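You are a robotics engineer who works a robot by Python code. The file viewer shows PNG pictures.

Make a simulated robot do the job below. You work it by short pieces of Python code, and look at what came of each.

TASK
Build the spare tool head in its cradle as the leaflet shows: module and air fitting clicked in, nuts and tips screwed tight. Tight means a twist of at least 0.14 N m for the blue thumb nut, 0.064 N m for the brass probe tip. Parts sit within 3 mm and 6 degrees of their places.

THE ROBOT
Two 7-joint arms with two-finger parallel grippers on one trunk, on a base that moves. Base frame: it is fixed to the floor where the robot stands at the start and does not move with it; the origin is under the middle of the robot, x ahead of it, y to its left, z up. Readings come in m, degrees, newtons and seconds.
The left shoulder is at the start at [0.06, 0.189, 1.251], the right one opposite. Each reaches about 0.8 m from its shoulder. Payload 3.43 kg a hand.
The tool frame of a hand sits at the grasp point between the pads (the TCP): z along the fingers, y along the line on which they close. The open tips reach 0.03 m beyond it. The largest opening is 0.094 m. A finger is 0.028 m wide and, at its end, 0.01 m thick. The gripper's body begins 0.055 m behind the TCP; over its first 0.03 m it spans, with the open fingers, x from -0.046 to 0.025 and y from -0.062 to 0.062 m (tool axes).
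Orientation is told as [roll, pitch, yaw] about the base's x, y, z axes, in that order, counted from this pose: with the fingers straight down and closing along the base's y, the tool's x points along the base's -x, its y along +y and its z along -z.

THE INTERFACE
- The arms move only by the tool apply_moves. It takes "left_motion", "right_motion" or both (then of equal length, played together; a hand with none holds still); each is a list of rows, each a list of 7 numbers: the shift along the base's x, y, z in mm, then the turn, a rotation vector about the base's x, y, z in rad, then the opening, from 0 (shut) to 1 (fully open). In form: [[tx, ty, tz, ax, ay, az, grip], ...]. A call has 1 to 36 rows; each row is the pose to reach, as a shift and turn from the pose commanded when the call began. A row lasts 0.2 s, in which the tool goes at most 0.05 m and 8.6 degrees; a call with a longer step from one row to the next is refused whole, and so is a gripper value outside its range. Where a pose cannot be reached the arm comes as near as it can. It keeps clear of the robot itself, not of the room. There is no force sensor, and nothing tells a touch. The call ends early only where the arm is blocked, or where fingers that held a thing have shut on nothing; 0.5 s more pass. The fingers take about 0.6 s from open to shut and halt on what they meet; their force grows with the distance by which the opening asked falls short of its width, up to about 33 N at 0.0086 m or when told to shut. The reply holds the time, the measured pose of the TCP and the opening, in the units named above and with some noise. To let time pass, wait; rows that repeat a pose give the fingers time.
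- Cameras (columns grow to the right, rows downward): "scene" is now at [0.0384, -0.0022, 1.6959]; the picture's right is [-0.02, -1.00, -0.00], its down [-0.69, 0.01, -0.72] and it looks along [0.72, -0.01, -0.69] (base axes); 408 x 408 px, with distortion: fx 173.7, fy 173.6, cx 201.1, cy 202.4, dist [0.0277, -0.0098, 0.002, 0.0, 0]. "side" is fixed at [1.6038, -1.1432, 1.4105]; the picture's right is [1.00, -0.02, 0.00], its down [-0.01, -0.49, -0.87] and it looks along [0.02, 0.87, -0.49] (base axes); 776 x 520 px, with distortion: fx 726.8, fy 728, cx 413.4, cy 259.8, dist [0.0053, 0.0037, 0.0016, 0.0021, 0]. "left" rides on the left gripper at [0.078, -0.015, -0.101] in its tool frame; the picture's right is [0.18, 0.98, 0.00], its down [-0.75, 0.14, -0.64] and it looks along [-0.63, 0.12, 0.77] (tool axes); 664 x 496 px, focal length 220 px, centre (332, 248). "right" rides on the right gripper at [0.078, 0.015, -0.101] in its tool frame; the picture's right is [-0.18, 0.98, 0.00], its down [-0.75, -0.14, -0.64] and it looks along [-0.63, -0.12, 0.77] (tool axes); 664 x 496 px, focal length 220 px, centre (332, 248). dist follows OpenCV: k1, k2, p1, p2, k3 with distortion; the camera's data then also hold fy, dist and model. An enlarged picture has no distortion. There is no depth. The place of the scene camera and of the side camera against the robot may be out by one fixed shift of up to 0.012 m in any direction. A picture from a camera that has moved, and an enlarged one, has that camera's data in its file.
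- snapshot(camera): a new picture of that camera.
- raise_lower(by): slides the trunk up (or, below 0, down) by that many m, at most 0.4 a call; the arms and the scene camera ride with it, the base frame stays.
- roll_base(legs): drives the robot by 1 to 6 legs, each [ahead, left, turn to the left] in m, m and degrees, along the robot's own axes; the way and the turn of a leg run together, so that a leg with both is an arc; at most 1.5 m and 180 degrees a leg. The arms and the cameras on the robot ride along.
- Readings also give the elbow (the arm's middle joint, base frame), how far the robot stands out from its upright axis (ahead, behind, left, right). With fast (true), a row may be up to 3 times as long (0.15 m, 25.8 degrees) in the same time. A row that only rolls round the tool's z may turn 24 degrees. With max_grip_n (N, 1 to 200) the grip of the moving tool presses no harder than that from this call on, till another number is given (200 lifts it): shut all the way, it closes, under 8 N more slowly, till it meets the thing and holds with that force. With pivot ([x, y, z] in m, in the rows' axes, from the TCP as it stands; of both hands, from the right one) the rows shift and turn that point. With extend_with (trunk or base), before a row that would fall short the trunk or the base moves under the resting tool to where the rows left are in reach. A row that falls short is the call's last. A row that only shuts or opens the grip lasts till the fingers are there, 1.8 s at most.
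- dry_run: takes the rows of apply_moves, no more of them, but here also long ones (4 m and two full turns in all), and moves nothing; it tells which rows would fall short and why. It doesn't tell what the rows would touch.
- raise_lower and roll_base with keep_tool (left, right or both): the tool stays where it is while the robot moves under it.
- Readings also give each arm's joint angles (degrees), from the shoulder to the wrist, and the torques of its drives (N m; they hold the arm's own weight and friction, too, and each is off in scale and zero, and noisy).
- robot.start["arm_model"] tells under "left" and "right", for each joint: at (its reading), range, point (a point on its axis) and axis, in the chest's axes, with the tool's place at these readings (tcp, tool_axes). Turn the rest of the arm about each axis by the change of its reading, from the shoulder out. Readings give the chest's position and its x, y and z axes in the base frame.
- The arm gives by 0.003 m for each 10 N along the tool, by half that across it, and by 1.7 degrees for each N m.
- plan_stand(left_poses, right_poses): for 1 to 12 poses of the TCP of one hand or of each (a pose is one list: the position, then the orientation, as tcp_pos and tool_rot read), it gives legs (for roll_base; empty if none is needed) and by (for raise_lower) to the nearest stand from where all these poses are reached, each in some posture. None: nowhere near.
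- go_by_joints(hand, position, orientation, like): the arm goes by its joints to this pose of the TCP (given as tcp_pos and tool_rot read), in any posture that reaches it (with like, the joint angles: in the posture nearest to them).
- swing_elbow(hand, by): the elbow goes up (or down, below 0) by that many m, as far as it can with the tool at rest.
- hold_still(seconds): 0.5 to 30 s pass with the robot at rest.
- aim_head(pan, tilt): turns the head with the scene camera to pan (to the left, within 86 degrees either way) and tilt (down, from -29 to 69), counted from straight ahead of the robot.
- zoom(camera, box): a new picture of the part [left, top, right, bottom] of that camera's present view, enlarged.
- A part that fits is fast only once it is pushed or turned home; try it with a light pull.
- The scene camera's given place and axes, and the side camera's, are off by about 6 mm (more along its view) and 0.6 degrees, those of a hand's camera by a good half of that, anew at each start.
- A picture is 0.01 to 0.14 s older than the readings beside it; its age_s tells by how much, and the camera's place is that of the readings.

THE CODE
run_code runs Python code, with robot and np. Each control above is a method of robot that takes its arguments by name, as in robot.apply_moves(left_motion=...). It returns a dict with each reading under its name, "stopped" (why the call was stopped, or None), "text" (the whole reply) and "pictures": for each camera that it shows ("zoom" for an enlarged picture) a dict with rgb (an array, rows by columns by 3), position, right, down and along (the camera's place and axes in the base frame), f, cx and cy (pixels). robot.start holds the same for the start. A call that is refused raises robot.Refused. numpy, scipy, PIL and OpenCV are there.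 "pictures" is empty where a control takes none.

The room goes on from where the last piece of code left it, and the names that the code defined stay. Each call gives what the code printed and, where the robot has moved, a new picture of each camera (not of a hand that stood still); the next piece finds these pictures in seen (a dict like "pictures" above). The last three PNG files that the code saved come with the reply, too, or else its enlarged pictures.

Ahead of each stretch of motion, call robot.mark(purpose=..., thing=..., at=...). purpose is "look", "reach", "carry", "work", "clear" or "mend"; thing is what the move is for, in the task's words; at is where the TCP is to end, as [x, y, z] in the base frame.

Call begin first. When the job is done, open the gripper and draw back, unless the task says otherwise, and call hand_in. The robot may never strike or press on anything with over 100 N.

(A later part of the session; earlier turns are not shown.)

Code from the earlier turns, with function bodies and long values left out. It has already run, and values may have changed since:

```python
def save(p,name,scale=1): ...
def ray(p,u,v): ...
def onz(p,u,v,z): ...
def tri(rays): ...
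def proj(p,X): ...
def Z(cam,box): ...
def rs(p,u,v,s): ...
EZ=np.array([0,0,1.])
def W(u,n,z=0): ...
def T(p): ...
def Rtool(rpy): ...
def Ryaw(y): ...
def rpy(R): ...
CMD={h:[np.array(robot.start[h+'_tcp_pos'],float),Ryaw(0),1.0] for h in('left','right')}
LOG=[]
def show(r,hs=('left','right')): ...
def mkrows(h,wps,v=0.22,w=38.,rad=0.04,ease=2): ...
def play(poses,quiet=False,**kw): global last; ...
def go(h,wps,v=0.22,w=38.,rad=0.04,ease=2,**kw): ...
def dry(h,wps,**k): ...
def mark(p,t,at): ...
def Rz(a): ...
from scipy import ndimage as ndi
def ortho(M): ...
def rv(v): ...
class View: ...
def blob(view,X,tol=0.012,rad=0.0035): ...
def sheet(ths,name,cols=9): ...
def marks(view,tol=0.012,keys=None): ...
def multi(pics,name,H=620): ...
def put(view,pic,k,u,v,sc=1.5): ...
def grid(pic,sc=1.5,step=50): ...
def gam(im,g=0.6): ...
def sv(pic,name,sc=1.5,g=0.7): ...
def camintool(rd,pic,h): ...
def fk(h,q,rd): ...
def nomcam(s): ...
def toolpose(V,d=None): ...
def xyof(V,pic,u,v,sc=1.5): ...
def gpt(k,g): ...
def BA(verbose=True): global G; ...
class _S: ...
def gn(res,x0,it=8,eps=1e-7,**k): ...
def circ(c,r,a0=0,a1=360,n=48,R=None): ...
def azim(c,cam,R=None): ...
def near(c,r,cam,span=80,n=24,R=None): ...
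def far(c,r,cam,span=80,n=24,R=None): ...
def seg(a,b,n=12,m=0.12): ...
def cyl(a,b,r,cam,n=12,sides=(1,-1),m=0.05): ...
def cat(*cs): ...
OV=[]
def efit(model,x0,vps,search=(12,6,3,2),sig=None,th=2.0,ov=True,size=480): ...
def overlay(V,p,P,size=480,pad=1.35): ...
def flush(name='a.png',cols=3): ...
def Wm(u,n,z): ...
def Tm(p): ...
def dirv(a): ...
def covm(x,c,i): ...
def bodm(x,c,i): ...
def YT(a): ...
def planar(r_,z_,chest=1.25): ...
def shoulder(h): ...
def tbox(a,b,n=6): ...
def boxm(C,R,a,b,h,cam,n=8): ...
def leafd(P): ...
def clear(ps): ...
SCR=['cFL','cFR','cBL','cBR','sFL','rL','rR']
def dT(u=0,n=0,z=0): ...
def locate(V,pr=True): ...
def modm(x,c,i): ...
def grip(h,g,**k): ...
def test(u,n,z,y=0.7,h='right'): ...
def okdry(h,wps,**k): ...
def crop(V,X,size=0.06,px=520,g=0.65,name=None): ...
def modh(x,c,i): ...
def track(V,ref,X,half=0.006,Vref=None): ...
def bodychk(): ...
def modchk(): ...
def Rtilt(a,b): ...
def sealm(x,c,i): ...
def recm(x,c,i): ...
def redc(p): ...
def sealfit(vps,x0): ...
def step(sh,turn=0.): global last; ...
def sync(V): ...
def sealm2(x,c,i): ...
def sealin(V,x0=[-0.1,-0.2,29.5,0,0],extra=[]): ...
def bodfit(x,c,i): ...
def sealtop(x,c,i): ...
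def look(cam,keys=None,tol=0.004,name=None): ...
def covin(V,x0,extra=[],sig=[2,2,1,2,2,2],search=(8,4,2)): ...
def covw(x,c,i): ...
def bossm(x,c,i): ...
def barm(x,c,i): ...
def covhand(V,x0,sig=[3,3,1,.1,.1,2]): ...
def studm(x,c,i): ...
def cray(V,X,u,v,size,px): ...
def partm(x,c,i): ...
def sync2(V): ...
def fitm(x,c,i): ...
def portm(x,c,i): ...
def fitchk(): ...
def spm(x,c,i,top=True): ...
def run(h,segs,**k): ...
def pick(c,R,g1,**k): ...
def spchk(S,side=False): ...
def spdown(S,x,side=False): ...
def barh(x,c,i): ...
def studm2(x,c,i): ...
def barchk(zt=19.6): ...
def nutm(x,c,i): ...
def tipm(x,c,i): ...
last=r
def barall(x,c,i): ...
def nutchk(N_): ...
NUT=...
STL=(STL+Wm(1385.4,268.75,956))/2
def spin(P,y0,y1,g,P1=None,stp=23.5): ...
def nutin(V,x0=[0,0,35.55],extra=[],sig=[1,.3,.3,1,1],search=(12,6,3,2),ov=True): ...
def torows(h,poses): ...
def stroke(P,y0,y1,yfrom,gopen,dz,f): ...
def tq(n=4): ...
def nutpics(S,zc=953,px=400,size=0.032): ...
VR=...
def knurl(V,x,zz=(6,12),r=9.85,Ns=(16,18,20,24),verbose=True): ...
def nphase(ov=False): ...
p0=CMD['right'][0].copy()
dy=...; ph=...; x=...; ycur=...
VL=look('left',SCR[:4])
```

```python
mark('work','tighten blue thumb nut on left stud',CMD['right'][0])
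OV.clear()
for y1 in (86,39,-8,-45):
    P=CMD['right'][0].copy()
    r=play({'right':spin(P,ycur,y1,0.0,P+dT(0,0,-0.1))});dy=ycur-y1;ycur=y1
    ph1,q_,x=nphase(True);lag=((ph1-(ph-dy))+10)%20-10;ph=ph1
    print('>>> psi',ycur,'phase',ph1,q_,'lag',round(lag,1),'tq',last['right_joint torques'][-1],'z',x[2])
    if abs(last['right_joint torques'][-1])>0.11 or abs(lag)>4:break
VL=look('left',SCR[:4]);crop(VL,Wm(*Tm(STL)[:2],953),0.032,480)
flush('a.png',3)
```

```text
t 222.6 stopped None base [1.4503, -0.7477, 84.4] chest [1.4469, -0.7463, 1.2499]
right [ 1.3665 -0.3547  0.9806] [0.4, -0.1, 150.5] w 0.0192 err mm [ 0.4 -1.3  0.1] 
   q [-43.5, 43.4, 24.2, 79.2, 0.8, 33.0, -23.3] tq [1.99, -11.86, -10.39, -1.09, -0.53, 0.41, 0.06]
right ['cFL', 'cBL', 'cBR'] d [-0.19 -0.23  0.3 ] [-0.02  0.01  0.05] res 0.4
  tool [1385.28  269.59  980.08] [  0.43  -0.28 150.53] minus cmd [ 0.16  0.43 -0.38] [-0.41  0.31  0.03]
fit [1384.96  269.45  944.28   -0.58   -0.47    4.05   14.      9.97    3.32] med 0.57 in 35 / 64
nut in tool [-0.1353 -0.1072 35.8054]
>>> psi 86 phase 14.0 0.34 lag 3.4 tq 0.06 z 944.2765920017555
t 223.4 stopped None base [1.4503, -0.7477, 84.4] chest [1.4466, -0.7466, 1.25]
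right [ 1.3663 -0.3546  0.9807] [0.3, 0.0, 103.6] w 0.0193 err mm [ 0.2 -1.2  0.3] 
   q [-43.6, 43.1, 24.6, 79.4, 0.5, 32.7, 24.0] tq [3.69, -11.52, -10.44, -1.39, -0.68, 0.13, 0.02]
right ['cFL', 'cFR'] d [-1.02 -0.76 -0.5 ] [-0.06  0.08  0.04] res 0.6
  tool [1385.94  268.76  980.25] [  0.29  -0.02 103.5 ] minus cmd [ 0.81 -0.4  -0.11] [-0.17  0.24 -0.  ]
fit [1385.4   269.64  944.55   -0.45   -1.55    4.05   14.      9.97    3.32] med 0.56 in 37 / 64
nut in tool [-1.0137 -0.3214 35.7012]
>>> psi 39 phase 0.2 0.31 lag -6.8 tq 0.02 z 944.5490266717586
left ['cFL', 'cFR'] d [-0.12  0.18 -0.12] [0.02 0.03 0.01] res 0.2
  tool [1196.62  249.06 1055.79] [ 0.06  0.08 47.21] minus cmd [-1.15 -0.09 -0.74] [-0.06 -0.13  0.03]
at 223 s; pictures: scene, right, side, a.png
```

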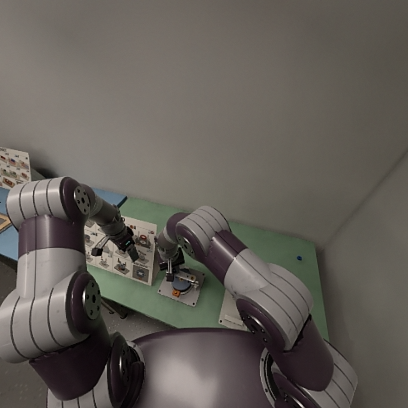

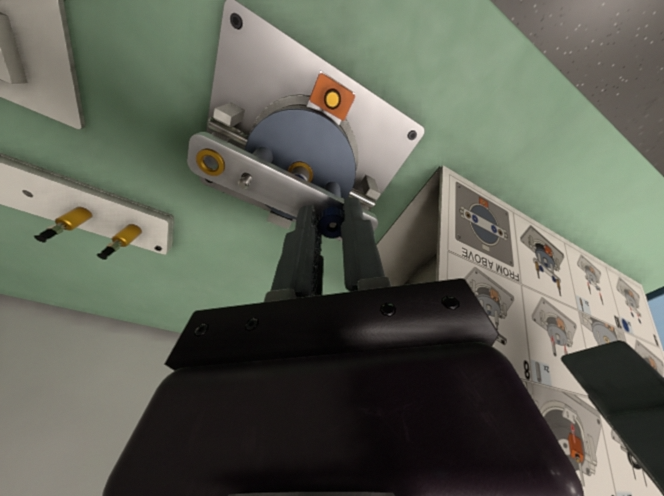

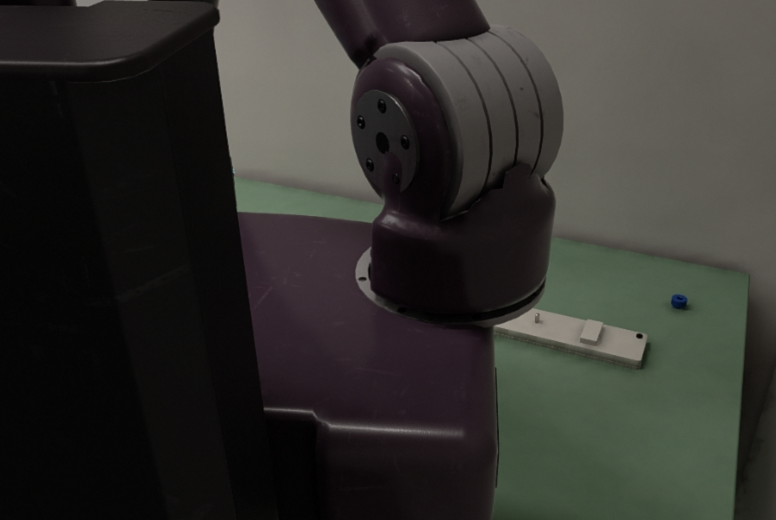

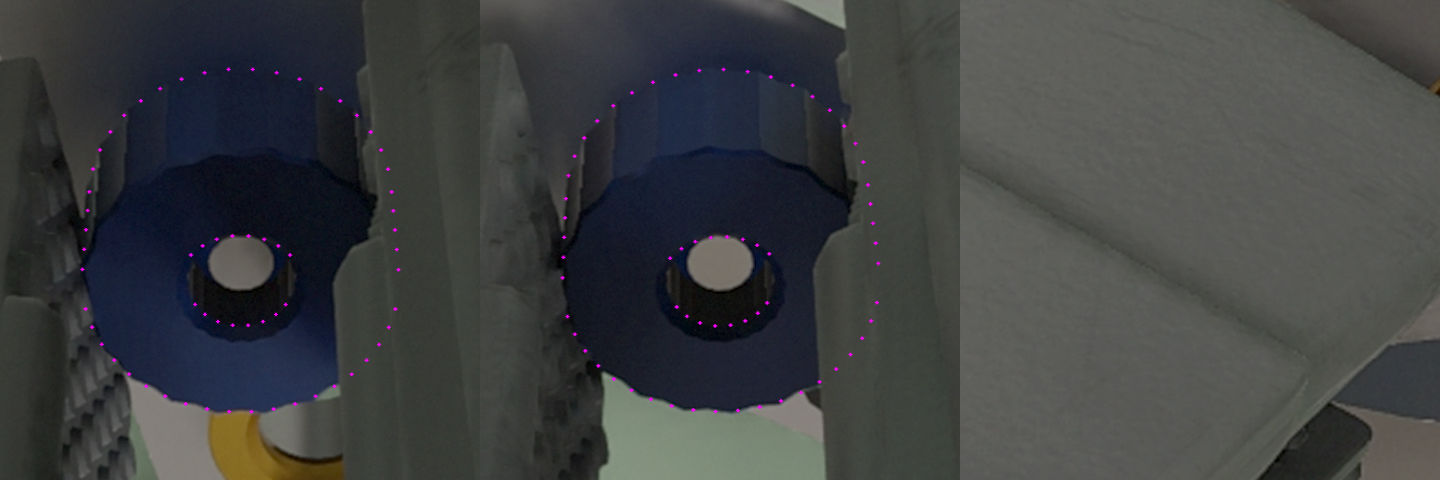

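```python
def raw(cam='right',box=(302,196,362,241),g=0.5,sc=1):
    z=robot.zoom(camera=cam,box=list(box))['pictures']['zoom']['rgb'];im=gam(z,g)
    OV.append(im[:, 84:580]);return z
OV.clear();raw()
mark('work','tighten blue thumb nut on left stud',CMD['right'][0])
P=CMD['right'][0].copy()
r=play({'right':spin(P,ycur,30,0.0)});ycur=30
raw();print(nphase()[:2]);flush('a.png',2)
```

```text
t 224.1 stopped None base [1.4503, -0.7477, 84.4] chest [1.4465, -0.7468, 1.2499]
right [ 1.3662 -0.3543  0.9816] [0.1, 0.1, 94.4] w 0.0188 err mm [ 0.1 -0.9  1.2] 
   q [-43.6, 43.4, 24.4, 79.0, 0.3, 33.2, 33.3] tq [3.91, -11.41, -11.01, -1.56, -0.71, 0.28, 0.01]
right ['cFL', 'cFR'] d [-0.77 -0.04 -0.52] [-0.01  0.06  0.04] res 0.5
  tool [1385.36  269.46  980.16] [ 0.13  0.21 94.43] minus cmd [ 0.23  0.3  -0.2 ] [-0.25  0.01 -0.07]
fit [1385.22  269.77  944.59   -1.1    -0.33    4.05   14.      9.97    3.32] med 0.88 in 33 / 64
nut in tool [-0.4691 -0.1182 35.5667]
(3.5, np.float64(0.32))
at 224 s; pictures: scene, right, side, a.png
```

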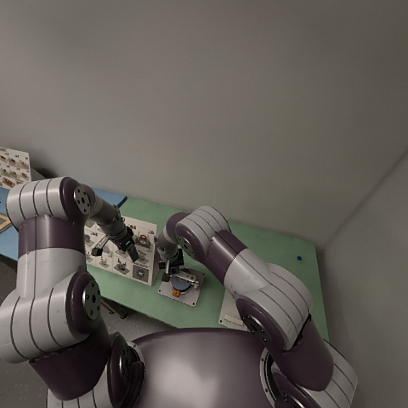

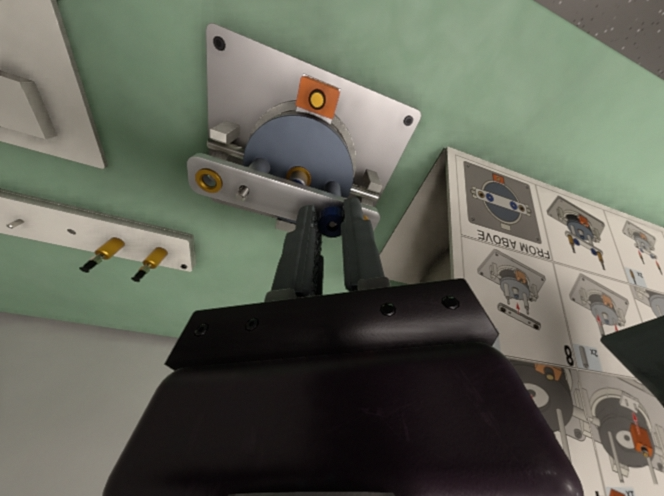

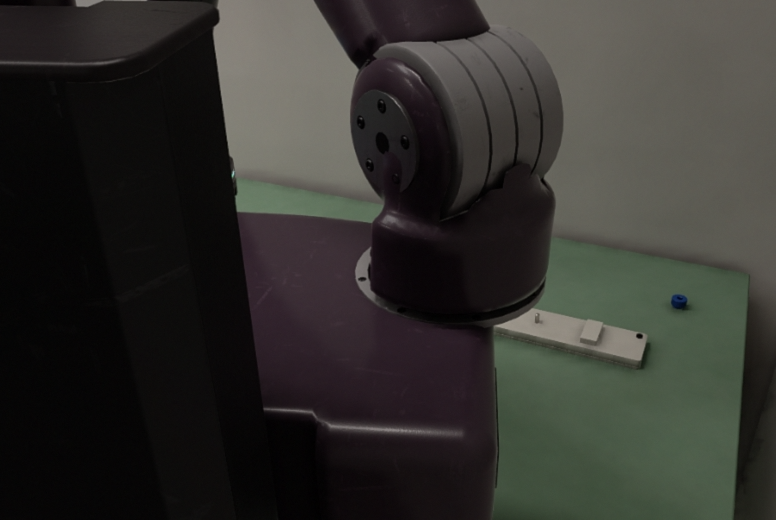

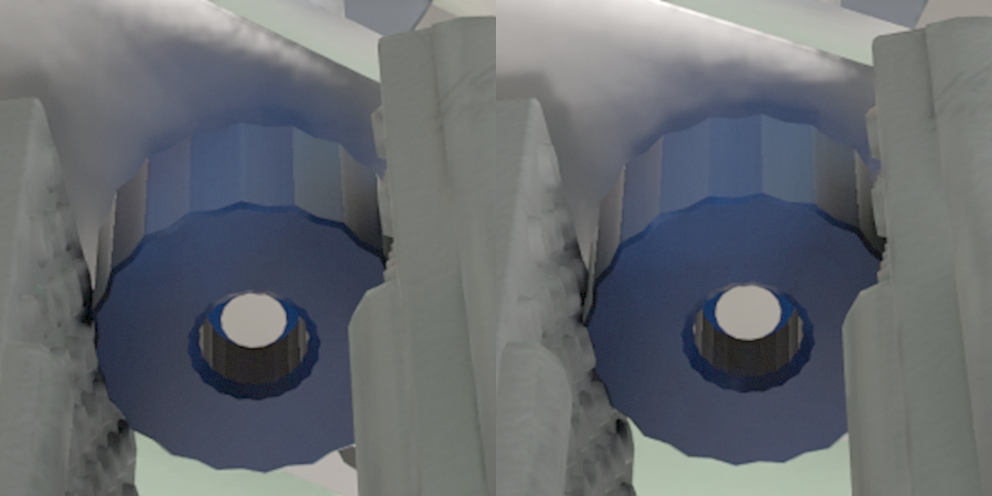

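```python
OV.clear();raw()
mark('work','tighten blue thumb nut on left stud',CMD['right'][0])
P=CMD['right'][0].copy()
r=play({'right':[(P,YT(30),0.0),(P,YT(25),0.0)]},max_grip_n=28);ycur=25
raw();print(nphase()[:2])
if abs(last['right_joint torques'][-1])<0.25:
    r=play({'right':[(P,YT(19),0.0)]});ycur=19
    raw();print(nphase()[:2])
flush('a.png',3)
```

```text
t 224.8 stopped None base [1.4503, -0.7477, 84.4] chest [1.4465, -0.7467, 1.2499]
right [ 1.3662 -0.3539  0.9816] [0.2, 0.2, 89.3] w 0.0186 err mm [ 0.1 -0.5  1.2] 
   q [-43.6, 43.4, 24.4, 79.0, 0.5, 33.2, 38.1] tq [4.03, -11.36, -10.85, -1.45, -0.61, 0.29, 0.12]
right ['cFL', 'cFR'] d [-0.33  0.36 -0.52] [0.02 0.03 0.08] res 0.7
  tool [1385.05  269.5   980.25] [ 0.12  0.15 89.48] minus cmd [-0.08  0.34 -0.11] [-0.19  0.05 -0.02]
fit [1385.08  269.76  944.32   -0.95   -0.38    4.05   14.      9.97    3.32] med 0.47 in 36 / 64
nut in tool [-0.3174 -0.2173 35.9241]
(1.8, np.float64(0.36))
t 225.2 stopped None base [1.4503, -0.7477, 84.4] chest [1.4467, -0.7465, 1.2499]
right [ 1.3661 -0.3542  0.9816] [0.2, -0.1, 84.0] w 0.0185 err mm [ 0.  -0.8  1.2] 
   q [-43.7, 43.1, 24.6, 79.2, 0.2, 32.7, 44.0] tq [3.3, -11.12, -10.33, -1.19, -0.41, 0.49, 0.07]
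right ['cFL', 'cFR'] d [-0.32  0.76  0.21] [0.06 0.02 0.08] res 0.9
  tool [1385.18  269.36  979.9 ] [ 0.18 -0.1  84.  ] minus cmd [ 0.05  0.2  -0.46] [0.04 0.21 0.5 ]
fit [1385.21  269.67  944.12   -1.06   -0.53    4.05   14.      9.97    3.32] med 0.57 in 37 / 64
nut in tool [-0.2199 -0.2405 35.7776]
(17.1, np.float64(0.38))
at 225 s; pictures: scene, right, side, a.png
```

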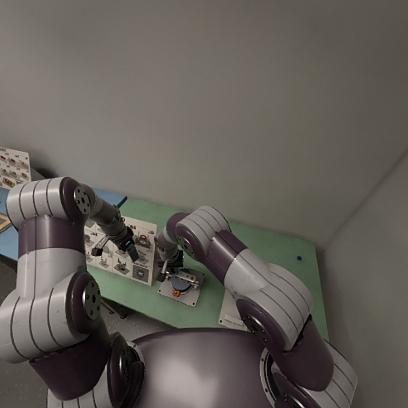

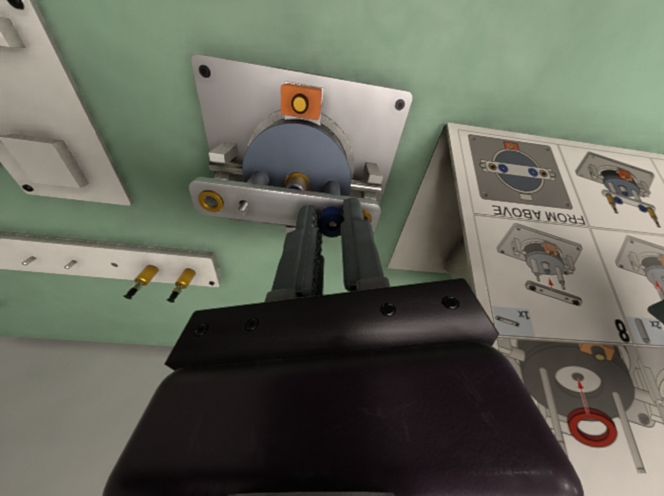

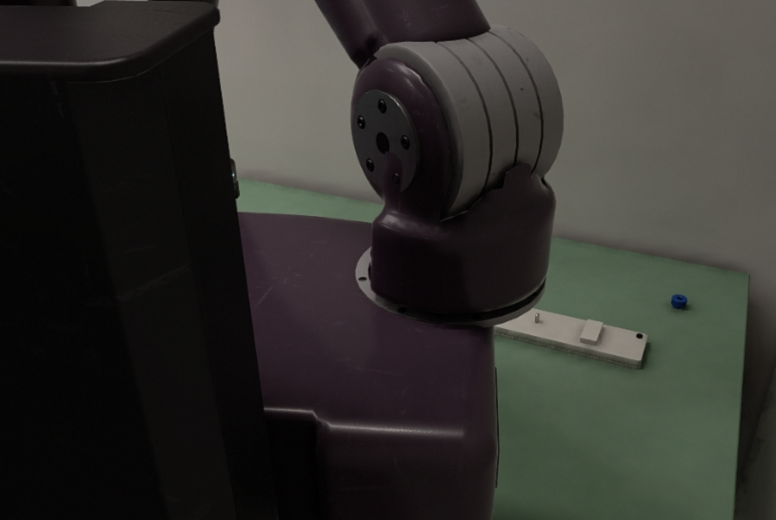

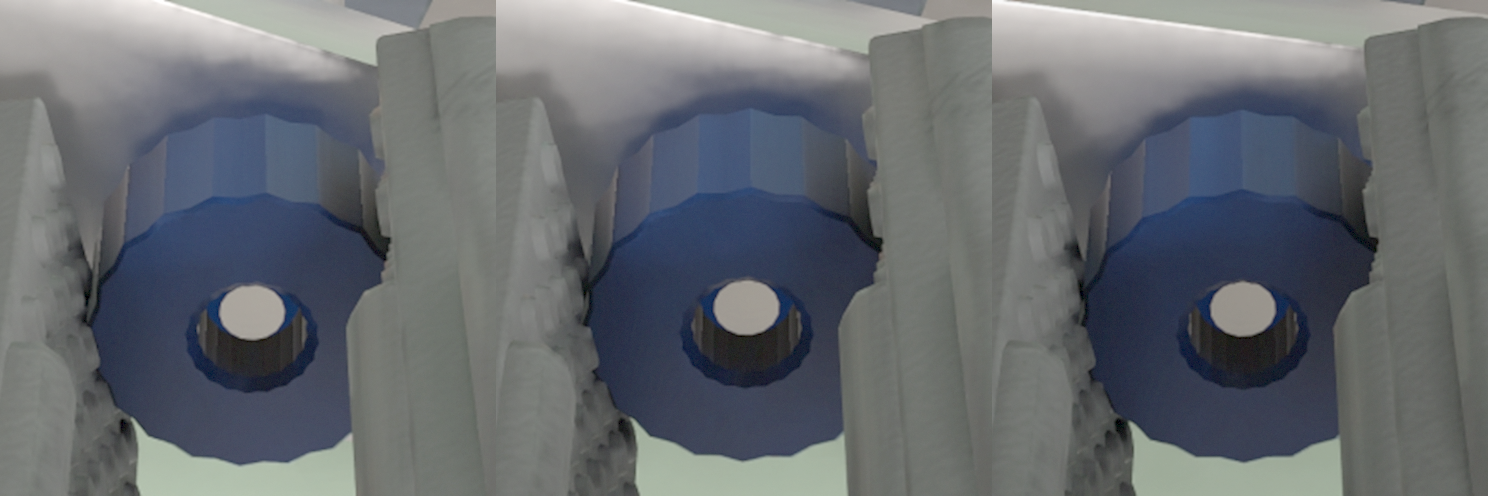

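```python
OV.clear();ph=17.1
mark('work','tighten blue thumb nut on left stud',CMD['right'][0])
P=CMD['right'][0].copy()
for i in range(3):
    dy=8;ycur-=dy
    r=play({'right':[(P,YT(ycur),0.0)]})
    raw();ph1,q_,x=nphase();lag=((ph1-(ph-dy))+6)%20-6;ph=ph1
    print('>>> psi',ycur,'phase',ph1,q_,'lag',round(lag,1),'tq',last['right_joint torques'][-1],'z',x[2])
    if last['right_joint torques'][-1]>0.24 or lag>5:break
flush('a.png',3)
```

```text
t 225.8 stopped None base [1.4503, -0.7477, 84.4] chest [1.4467, -0.7463, 1.2499]
right [ 1.3661 -0.3543  0.9816] [0.2, -0.1, 75.8] w 0.0186 err mm [ 0.  -0.9  1.2] 
   q [-43.7, 43.1, 24.6, 79.1, 0.3, 32.9, 52.0] tq [2.41, -11.62, -9.92, -0.96, -0.36, 0.57, 0.08]
right ['cFL', 'cFR'] d [-0.18  0.35 -0.19] [0.02 0.01 0.1 ] res 1.0
  tool [1385.35  269.5   980.02] [ 0.25  0.16 75.76] minus cmd [ 0.22  0.34 -0.34] [-0.21  0.21  0.26]
fit [1385.31  269.57  944.56   -0.86   -0.39    4.05   14.      9.97    3.32] med 0.81 in 29 / 64
nut in tool [-0.1773 -0.1254 35.4655]
>>> psi 11 phase 19.3 0.47 lag 10.2 tq 0.08 z 944.5561024289501
at 226 s; pictures: scene, right, side, a.png
```

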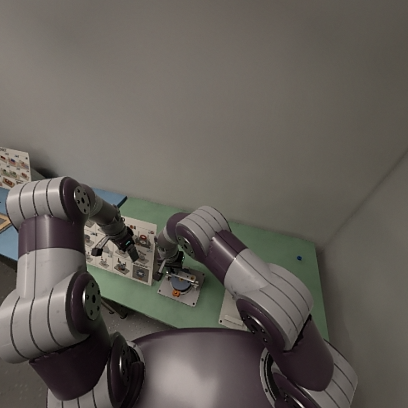

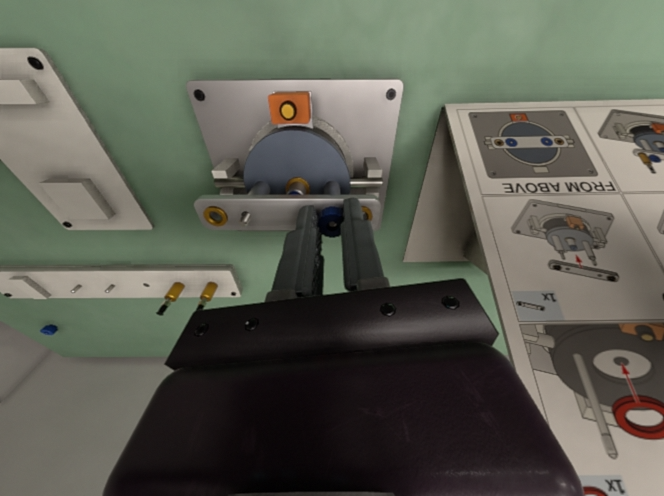

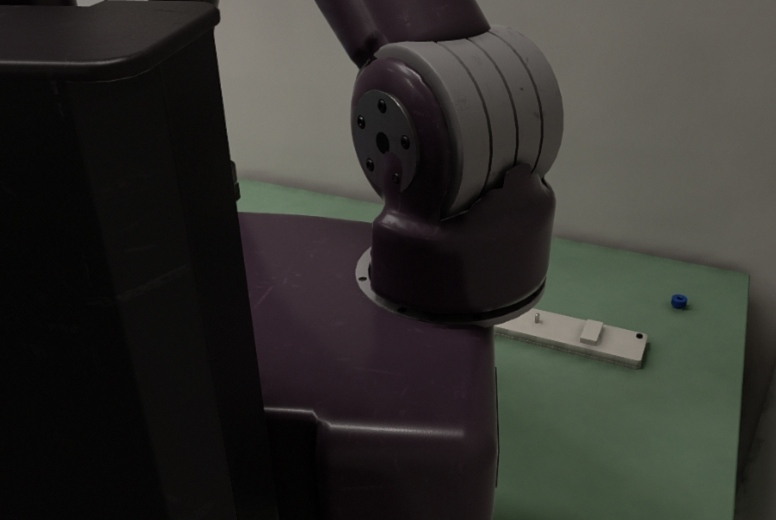

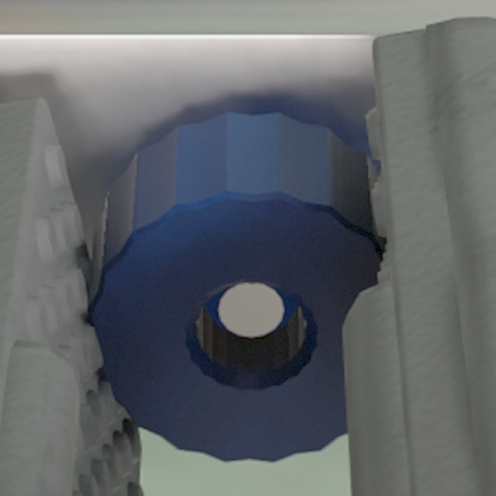

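```python
for i in range(3):
    r=robot.hold_still(seconds=0.5);print(r['time_s'],r['right_joint torques'],r['right_tool_rot'],r['right_grip_width'])
print([ (l[1]['time_s'],l[1]['right_joint torques'][-1]) for l in LOG][-70:])
s=robot.snapshot(camera='right');print(s.keys(),s['text'])
d=robot.dry_run(right_motion=[[0,0,0,0,0,0,0]]);print(d.keys(),d['text'])
OV.clear();raw();print(nphase()[:2]);flush()
```

```text
226.3 [2.54, -11.68, -9.8, -0.8, -0.33, 0.44, 0.02] [0.2, 0.0, 75.6] 0.0186
226.8 [2.37, -11.41, -10.04, -0.97, -0.4, 0.54, 0.05] [0.2, 0.0, 75.6] 0.0185
227.3 [2.29, -11.4, -10.04, -0.94, -0.63, 0.66, 0.09] [0.2, 0.0, 75.6] 0.0186
[(66.4, 0.0), (68.0, -0.02), (69.3, 0.02), (72.1, -0.03), (73.5, -0.04), (74.8, 0.01), (78.1, 0.02), (81.9, -0.01), (84.9, 0.0), (87.0, 0.03), (88.3, 0.02), (88.9, 0.03), (90.0, 0.02), (95.7, 0.01), (97.3, 0.0), (99.9, -0.03), (100.3, 0.02), (105.9, 0.02), (106.5, 0.03), (111.0, 0.04), (112.6, -0.02), (113.6, 0.0), (114.6, 0.04), (116.2, -0.01), (120.5, 0.02), (122.1, 0.01), (127.5, -0.02), (128.9, 0.03), (130.9, 0.04), (131.6, 0.01), (136.6, 0.03), (138.0, 0.0), (143.0, 0.02), (144.2, 0.01), (146.3, 0.02), (146.9, 0.02), (151.3, 0.0), (152.3, 0.01), (157.0, 0.01), (158.4, 0.02), (159.7, 0.14), (160.2, -0.02), (162.4, 0.02), (173.0, 0.03), (174.5, -0.01), (180.3, 0.03), (181.2, 0.01), (181.9, 0.01), (182.4, 0.02), (184.8, 0.02), (190.7, 0.01), (196.6, 0.04), (201.1, -0.01), (202.0, 0.02), (203.0, 0.02), (207.9, 0.02), (208.8, 0.03), (209.8, 0.05), (214.3, 0.01), (215.1, 0.01), (215.8, -0.02), (216.6, 0.03), (217.5, -0.01), (221.7, 0.05), (222.6, 0.06), (223.4, 0.02), (224.1, 0.01), (224.8, 0.12), (225.2, 0.07), (225.8, 0.08)]
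dict_keys(['stopped', 'text', 'taken', 'pictures']) taken
dict_keys(['stopped', 'text', 'every row is in reach', 'pictures']) every row is in reach
right ['cFL', 'cFR'] d [ 0.38  0.67 -0.32] [ 0.05 -0.02 -0.01] res 0.4
  tool [1385.23  269.2   980.25] [ 0.26  0.05 75.46] minus cmd [ 0.1   0.04 -0.11] [-0.1   0.25 -0.04]
fit [1385.2   269.57  944.34   -1.16   -0.1     4.05   14.      9.97    3.32] med 0.67 in 34 / 64
nut in tool [-0.4035 -0.2073 35.9108]
(19.0, np.float64(0.49))
at 227 s; pictures: scene, side, a.png
```

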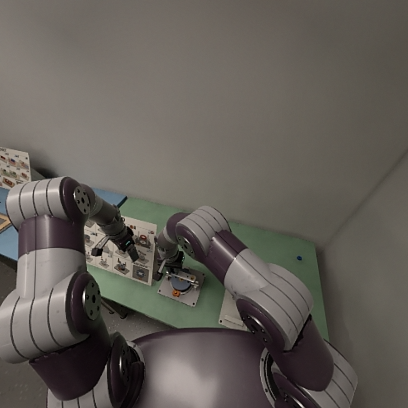

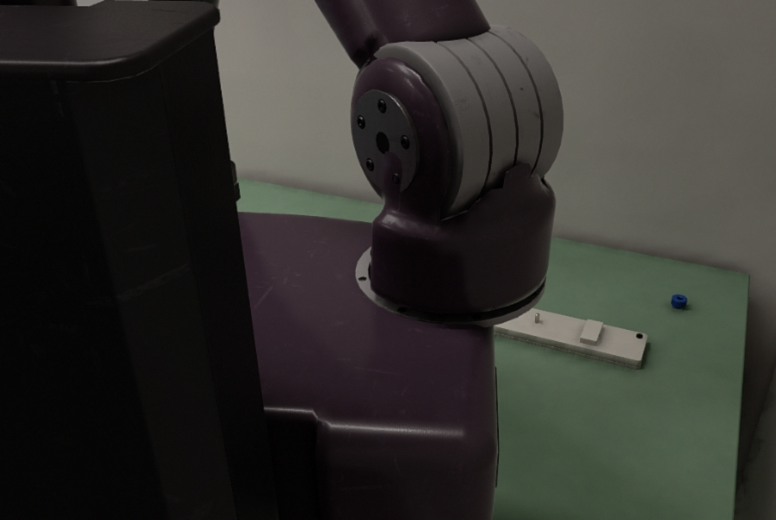

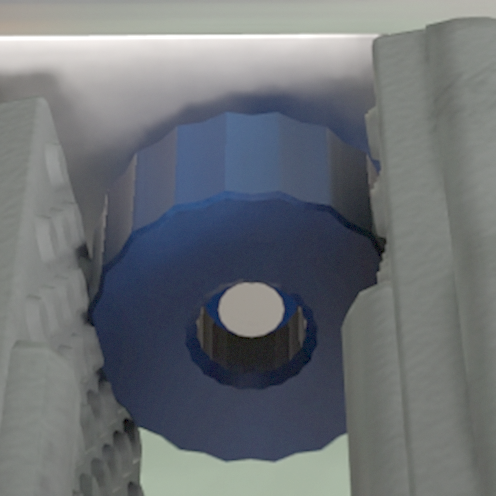

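```python
OV.clear()
mark('work','tighten blue thumb nut on left stud',CMD['right'][0])
P=CMD['right'][0].copy()
r=play({'right':spin(P,ycur,-36,0.0)},max_grip_n=200);ycur=-36
raw();print(nphase()[:2]);VR=look('right',SCR[:4]);VL=look('left',SCR[:4]);x,c=nutin(VR,extra=[VL]);knurl(VR,x,Ns=(18,));knurl(VL,x,Ns=(18,));flush()
```

```text
t 228.1 stopped None base [1.4503, -0.7477, 84.4] chest [1.4471, -0.7461, 1.2499]
right [ 1.367  -0.3527  0.9812] [-0.1, -0.1, 28.5] w 0.0185 err mm [0.9 0.7 0.8] 
   q [-43.6, 43.3, 24.6, 78.7, 0.1, 33.4, 99.3] tq [1.78, -11.62, -9.82, -0.94, -0.07, 0.32, 0.1]
right ['cFL', 'cFR', 'cBL'] d [0.07 0.33 0.16] [ 0.02 -0.02  0.11] res 0.8
  tool [1385.98  270.67  980.14] [-0.09  0.11 28.57] minus cmd [ 0.86  1.5  -0.22] [-0.14 -0.01  0.07]
fit [1385.63  269.43  944.04   -1.59    0.29    4.05   14.      9.96    3.32] med 0.84 in 31 / 64
nut in tool [ 1.1439 -0.3859 36.1036]
(12.9, np.float64(0.45))
right ['cFL', 'cFR', 'cBL'] d [0.06 0.32 0.16] [ 0.02 -0.02  0.11] res 0.8
  tool [1385.98  270.66  980.14] [-0.09  0.11 28.57] minus cmd [ 0.85  1.5  -0.22] [-0.14 -0.01  0.07]
left ['cFL', 'cFR'] d [-0.09  0.22 -0.11] [0.02 0.02 0.01] res 0.2
  tool [1197.11  249.22 1055.9 ] [ 0.08  0.08 47.2 ] minus cmd [-0.66  0.07 -0.62] [-0.06 -0.1   0.02]
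fit [1385.18  269.44  944.6    -0.82    0.65    4.05   14.      9.97    3.32] med 0.6 in 67 / 128
nut in tool [ 1.3936 -0.0146 35.5383]
knurl right {18: (np.float64(0.48), 14.5)}
knurl left {18: (np.float64(0.24), 11.8)}
Traceback (most recent call last):
  File "code117", line 6, in <module>
    raw();print(nphase()[:2]);VR=look('right',SCR[:4]);VL=look('left',SCR[:4]);x,c=nutin(VR,extra=[VL]);knurl(VR,x,Ns=(18,));knurl(VL,x,Ns=(18,));flush()
                                                                                                                                                  ~~~~~^^
  File "code21", line 48, in flush
    def flush(name='a.png',cols=3):sheet(OV,name,cols);OV.clear()
                                   ~~~~~^^^^^^^^^^^^^^
  File "code12", line 63, in sheet
    for i,t in enumerate(ths):S[i//cols*h:(i//cols+1)*h,i%cols*w:(i%cols+1)*w]=t
                              ~^^^^^^^^^^^^^^^^^^^^^^^^^^^^^^^^^^^^^^^^^^^^^^^
ValueError: could not broadcast input array from shape (480,480,3) into shape (496,496,3)
at 228 s; pictures: scene, right, side, 1344_zoom.png, 1345_zoom.png, 1346_zoom.png
```

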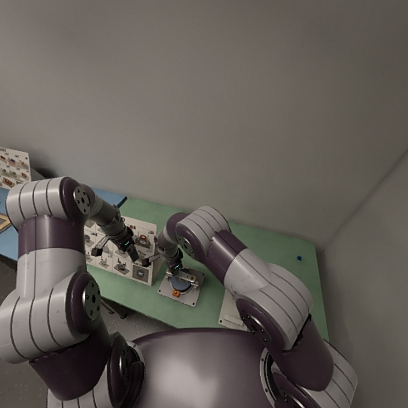

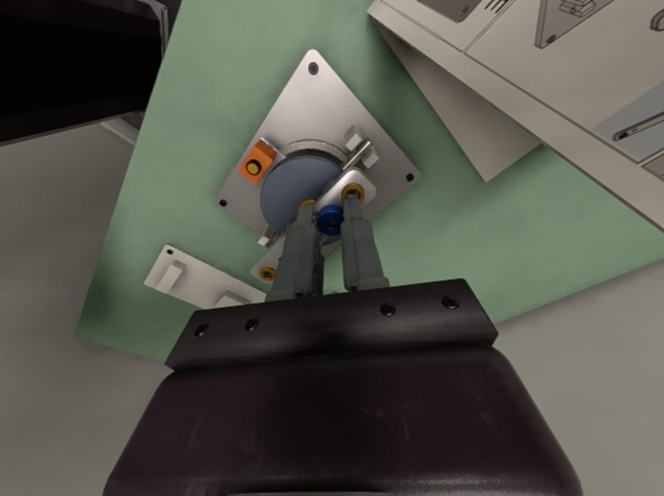

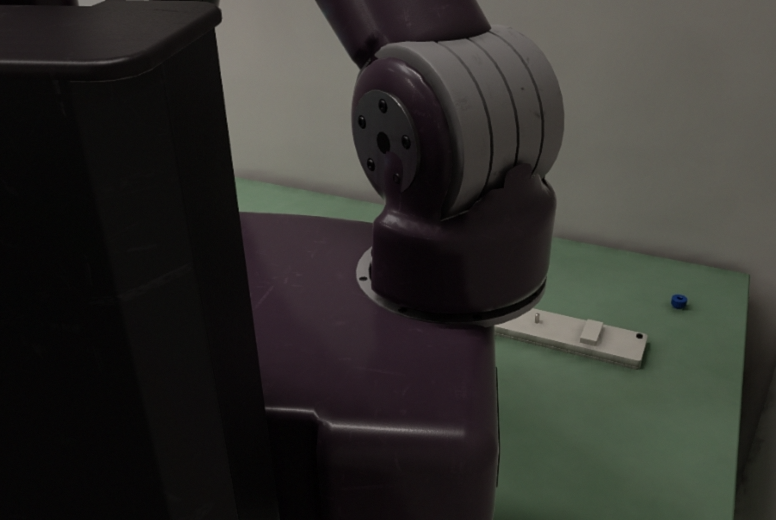

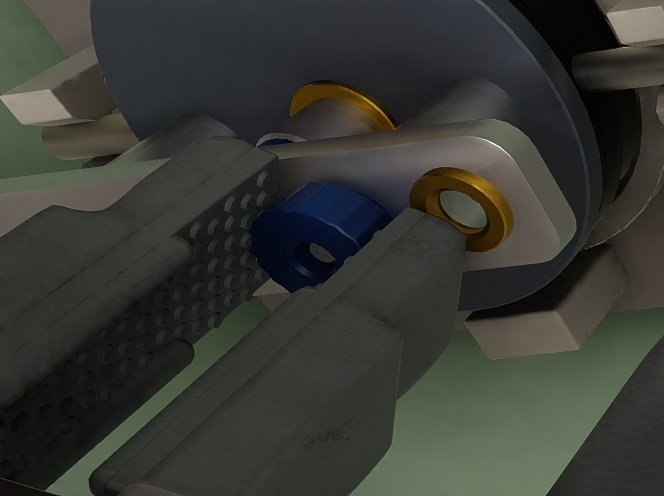

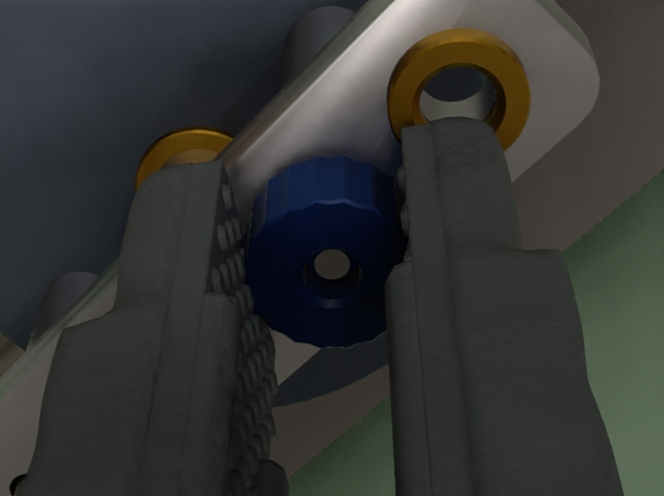

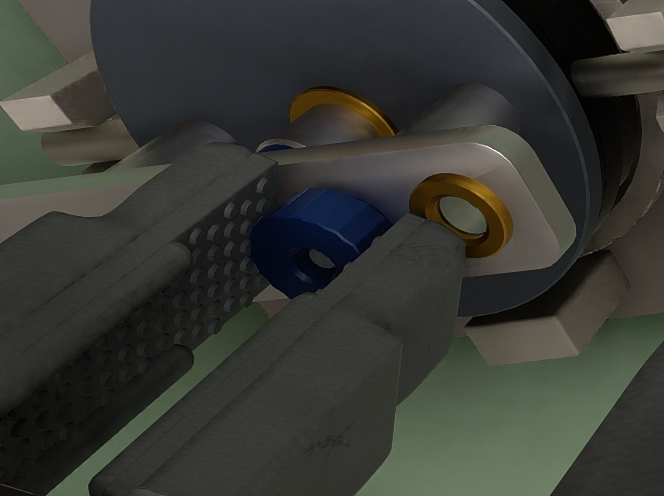

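```python
def raw(cam='right',box=(302,196,362,241),g=0.5):
    z=robot.zoom(camera=cam,box=list(box))['pictures']['zoom']['rgb'];im=gam(z,g)
    OV.append(im[8:488, 92:572]);return z
OV.clear();raw();crop(VL,Wm(*Tm(STL)[:2],953),0.032,480)
mark('work','tighten blue thumb nut on left stud',CMD['right'][0])
r=play({'right':spin(P,ycur,-46,0.0)});ycur=-46
raw();VR=look('right',SCR[:4]);VL=look('left',SCR[:4]);crop(VL,Wm(*Tm(STL)[:2],953),0.032,480)
x,c=nutin(VR,extra=[VL],ov=False);knurl(VR,x,Ns=(18,));knurl(VL,x,Ns=(18,));flush('a.png',2)
```

```text
t 228.7 stopped None base [1.4503, -0.7477, 84.4] chest [1.4472, -0.7458, 1.2499]
right [ 1.3666 -0.3532  0.9812] [0.0, 0.2, 18.8] w 0.0186 err mm [0.5 0.2 0.8] 
   q [-43.7, 43.1, 24.8, 78.8, 0.1, 33.1, 109.2] tq [1.91, -11.14, -9.76, -0.92, -0.06, 0.7, 0.09]
right ['cFL', 'cFR', 'cBL', 'cBR'] d [-0.04  1.    0.02] [0.09 0.01 0.02] res 0.3
  tool [1385.68  269.9   980.17] [ 0.01  0.03 18.81] minus cmd [ 0.55  0.74 -0.19] [-0.01  0.03  0.31]
left ['cFL', 'cFR'] d [-0.13  0.18 -0.12] [0.02 0.03 0.01] res 0.2
  tool [1196.95  249.43 1055.77] [ 0.07  0.1  47.2 ] minus cmd [-0.81  0.28 -0.76] [-0.08 -0.11  0.02]
fit [1385.26  269.29  944.68   -0.73   -0.11    4.05   14.      9.97    3.32] med 0.68 in 72 / 128
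nut in tool [ 0.701  -0.1544 35.4929]
knurl right {18: (np.float64(0.55), 15.3)}
knurl left {18: (np.float64(0.46), 14.0)}
at 229 s; pictures: scene, right, side, a.png
```

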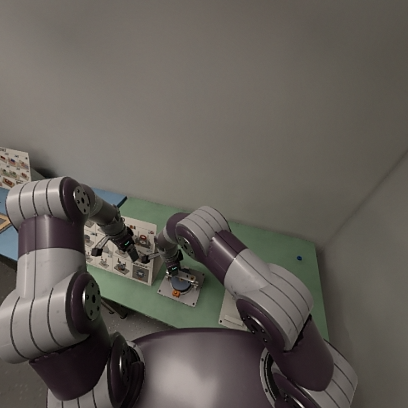

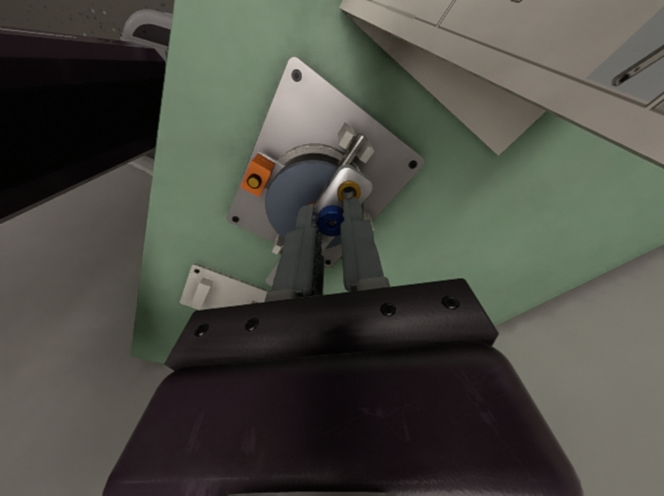

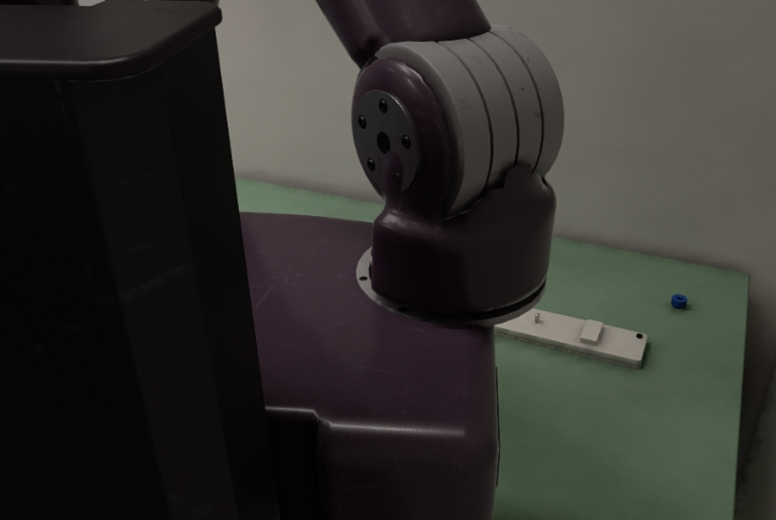

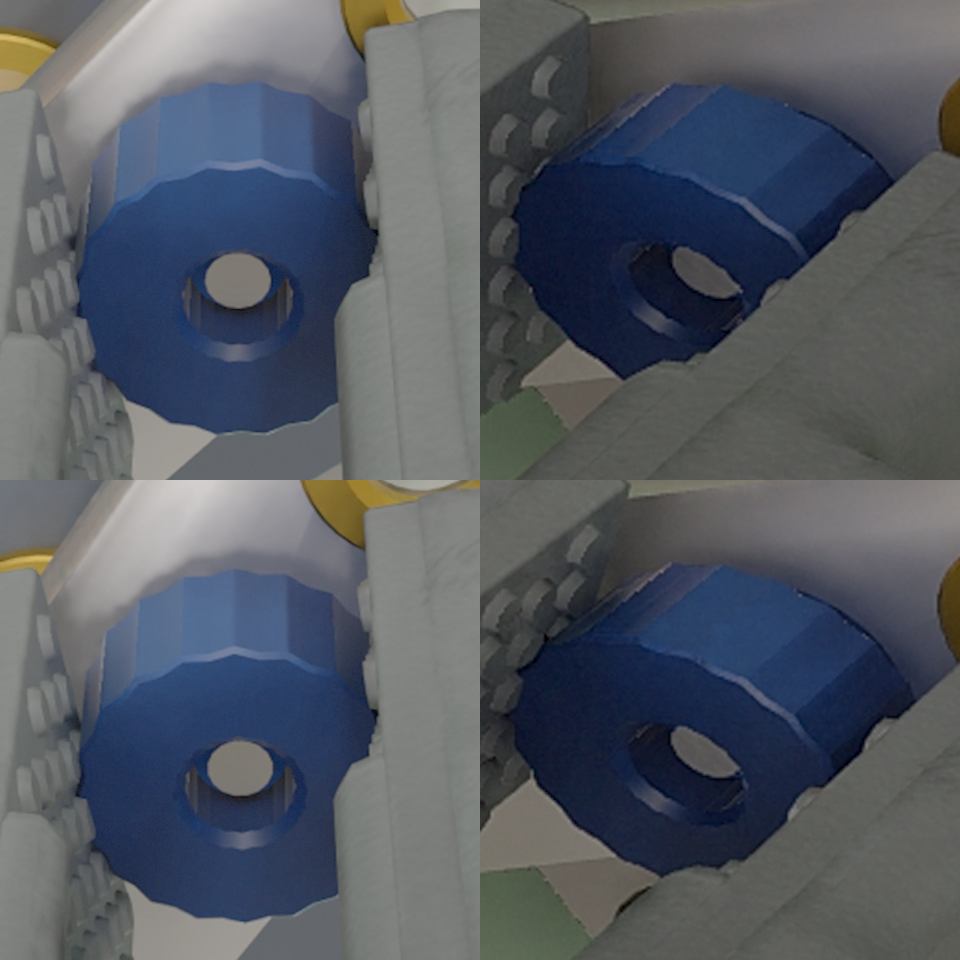

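```python
for c_,l in LOG:
    if 20<l['time_s']<135:
        for h in ('left','right'):
            if l[h+'_grip_width']<0.093 and c_[h][2]<0.02 and l[h+'_grip_width']>0.004:
                print(l['time_s'],h,'w',l[h+'_grip_width'],'cmd',np.round(Tm(c_[h][0]),1),'err',np.round(T(np.array(l[h+'_tcp_pos'])-c_[h][0])*1e3,1),l[h+'_joint torques'])
```

```text
22.6 left w 0.0673 cmd [1415.   270.9  954. ] err [-0.3 -3.7  3.2] [0.11, -16.92, -10.59, -1.71, 0.01, 0.06, -0.06]
24.2 left w 0.0673 cmd [1415.7  273.   933.4] err [ 1.6 -1.9  3.7] [-0.6, -15.53, -10.05, -1.89, 0.03, -0.74, 0.08]
31.0 right w 0.0273 cmd [1964.9  287.4  884.4] err [-0.6 -1.4  1.3] [0.58, -14.38, -11.78, -2.12, -0.1, -0.01, 0.0]
36.9 right w 0.0273 cmd [1417.   206.4  922. ] err [0.4 0.7 1.2] [-0.03, -7.49, -6.82, 0.67, -0.04, -0.03, -0.01]
38.6 right w 0.0273 cmd [1417.6  205.1  911.4] err [0.2 0.6 4.1] [0.12, -5.1, -3.68, 1.05, -0.05, 0.37, 0.0]
39.6 right w 0.0273 cmd [1417.6  205.4  907.9] err [-0.5 -0.3  4. ] [0.93, -5.9, -4.82, 0.89, -0.09, 0.15, 0.03]
40.5 right w 0.0273 cmd [1417.6  205.   913.2] err [-0.7 -0.6  0.4] [-0.31, -8.31, -7.25, 1.25, -0.13, 0.23, -0.04]
50.2 right w 0.037 cmd [1850.5  428.1  897.4] err [ 0.5 -1.6  2.1] [0.58, -13.54, -10.65, -1.5, 0.23, 0.31, 0.0]
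51.4 right w 0.037 cmd [1855.   421.   917.7] err [-1.5 -3.   1.8] [0.41, -13.1, -11.66, -2.04, 0.15, 0.42, 0.04]
57.0 right w 0.037 cmd [1415.9  269.2  926.3] err [-1.  -0.3  1.1] [0.74, -8.29, -6.81, 0.76, -0.07, 0.02, -0.02]
58.1 right w 0.037 cmd [1417.7  269.5  921.6] err [ 0.  -1.6  1.9] [0.0, -8.43, -6.68, 0.86, -0.01, 0.08, -0.02]
73.5 right w 0.0208 cmd [1716.   265.4  894.4] err [ 0.2 -2.2  3.2] [-0.21, -9.58, -6.07, 0.68, -0.05, -0.44, -0.04]
106.5 right w 0.0135 cmd [1663.3  443.4  896.9] err [ 1.8 -0.6  0.7] [0.18, -11.74, -9.67, -0.94, -0.17, 0.05, 0.03]
111.0 right w 0.0135 cmd [1417.6  269.4  948.7] err [-0.2 -0.2  2. ] [1.01, -8.94, -6.3, 1.0, -0.17, -0.03, 0.04]
112.6 right w 0.0135 cmd [1416.6  269.2  934.8] err [-1.1 -1.4  0.8] [0.16, -8.72, -6.58, 0.74, -0.08, -0.06, -0.02]
113.6 right w 0.0135 cmd [1416.9  269.2  929.8] err [-1.3 -1.5  5.8] [0.37, -4.96, -3.04, 0.56, -0.02, -0.02, 0.0]
114.6 right w 0.0135 cmd [1416.9  269.2  936.6] err [-1.3 -0.5 -1. ] [0.33, -8.58, -6.97, 0.78, -0.21, 0.09, 0.04]
122.1 right w 0.0129 cmd [1713.2  442.3  915.6] err [ 0.6 -0.2 -0.1] [0.38, -12.51, -9.94, -0.98, -0.12, 0.02, 0.01]
127.5 right w 0.0129 cmd [1385.5  268.4 1012. ] err [-0.3 -0.4 -0.3] [1.04, -8.04, -7.19, 0.05, 0.01, -0.01, -0.02]
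128.9 right w 0.0129 cmd [1384.8  268.2 1002.5] err [ 1.4 -0.6  2.4] [0.14, -8.29, -7.01, -0.15, -0.15, -0.04, 0.03]
130.9 right w 0.0129 cmd [1384.6  268.2  951.2] err [ 0.7 -0.4 -0.4] [1.25, -8.75, -6.6, 0.71, -0.14, -0.04, 0.04]
at 229 s; pictures: none, as the robot has not moved
```

```python
OV.clear()
p0=CMD['right'][0].copy();N2=NUT[1];G=Wm(N2[0],N2[1],885.2)
mark('clear','blue thumb nut on left stud',p0+dT(5,0,35))
keep=list(CMD['right']);CMD['right'][2]=0.3
ps=mkrows('right',[(p0+dT(0,0,50),YT(-44),0.38),(G+dT(0,0,75),YT(98),0.38),(G,YT(100),0.38)],v=0.22,rad=0.035,ease=2);CMD['right']=keep
ps=[(p0,YT(-46),0.3)]+ps
print(len(ps),clear(ps));print(robot.dry_run(right_motion=torows('right',ps[-36:]))['text'])
print([np.round(Tm(p[0])) for p in ps[:8]])
```

```text
25 [45, 48, 51, 70, 94, 119, 146, 175, 205, 235, 260, 285, 312, 340, 370, 400, 432, 465, 500, 535, 572, 606, 627, 632, 634]
every row is in reach
[array([1385.,  269.,  980.]), array([1385.,  269.,  995.]), array([1388.,  271., 1022.]), array([1411.,  284., 1027.]), array([1439.,  300., 1023.]), array([1467.,  316., 1020.]), array([1495.,  332., 1016.]), array([1523.,  349., 1012.])]
at 229 s; pictures: scene, side
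```

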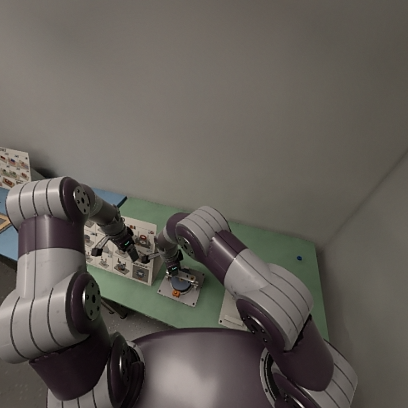

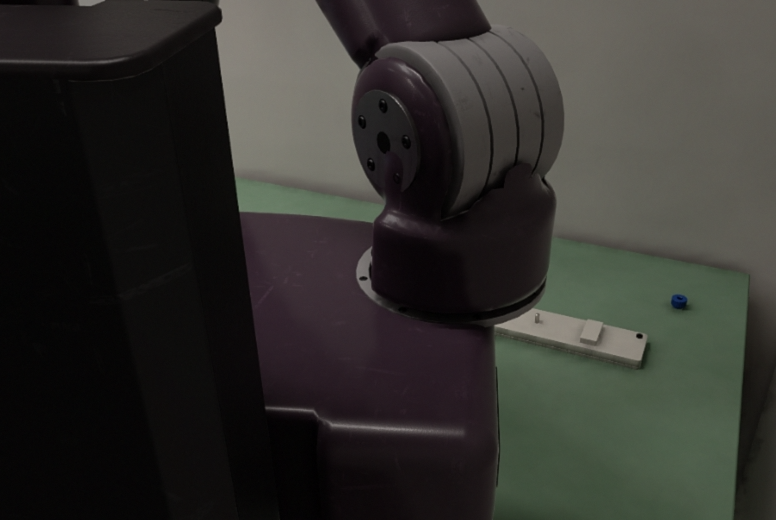

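```python
mark('clear','blue thumb nut on left stud',p0)
play({'right':ps[:1]},quiet=True)
mark('reach','second blue thumb nut',G)
play({'right':ps[1:]})
c,R=nutchk(NUT[1])
```

```text
t 235.2 stopped None base [1.4503, -0.7477, 84.4] chest [1.4516, -0.7459, 1.2513]
right [ 1.9902 -0.3077  0.8863] [0.0, 0.0, 164.5] w 0.0353 err mm [ 3.9 -2.3  1.1] 
   q [35.2, 75.2, 13.3, 46.9, 0.1, 44.4, -115.5] tq [0.48, -13.9, -11.66, -1.95, -0.16, 0.09, 0.02]
right ['rR'] d [-0.11  0.19 -0.07] [ 0.01  0.   -0.01] res 0.1
  tool [1926.85  579.7   885.03] [ -0.01   0.   164.54] minus cmd [ 2.59  0.28 -0.17] [ 0.01 -0.    0.04]
fit [1924.04  578.96  849.2     0.     -0.      4.12   13.98   10.02    3.34] med 0.6 in 36 / 64
[-2.8954  0.255  35.8318] [-2.5966 -0.17   35.8316]
at 235 s; pictures: scene, right, side, a.png
```

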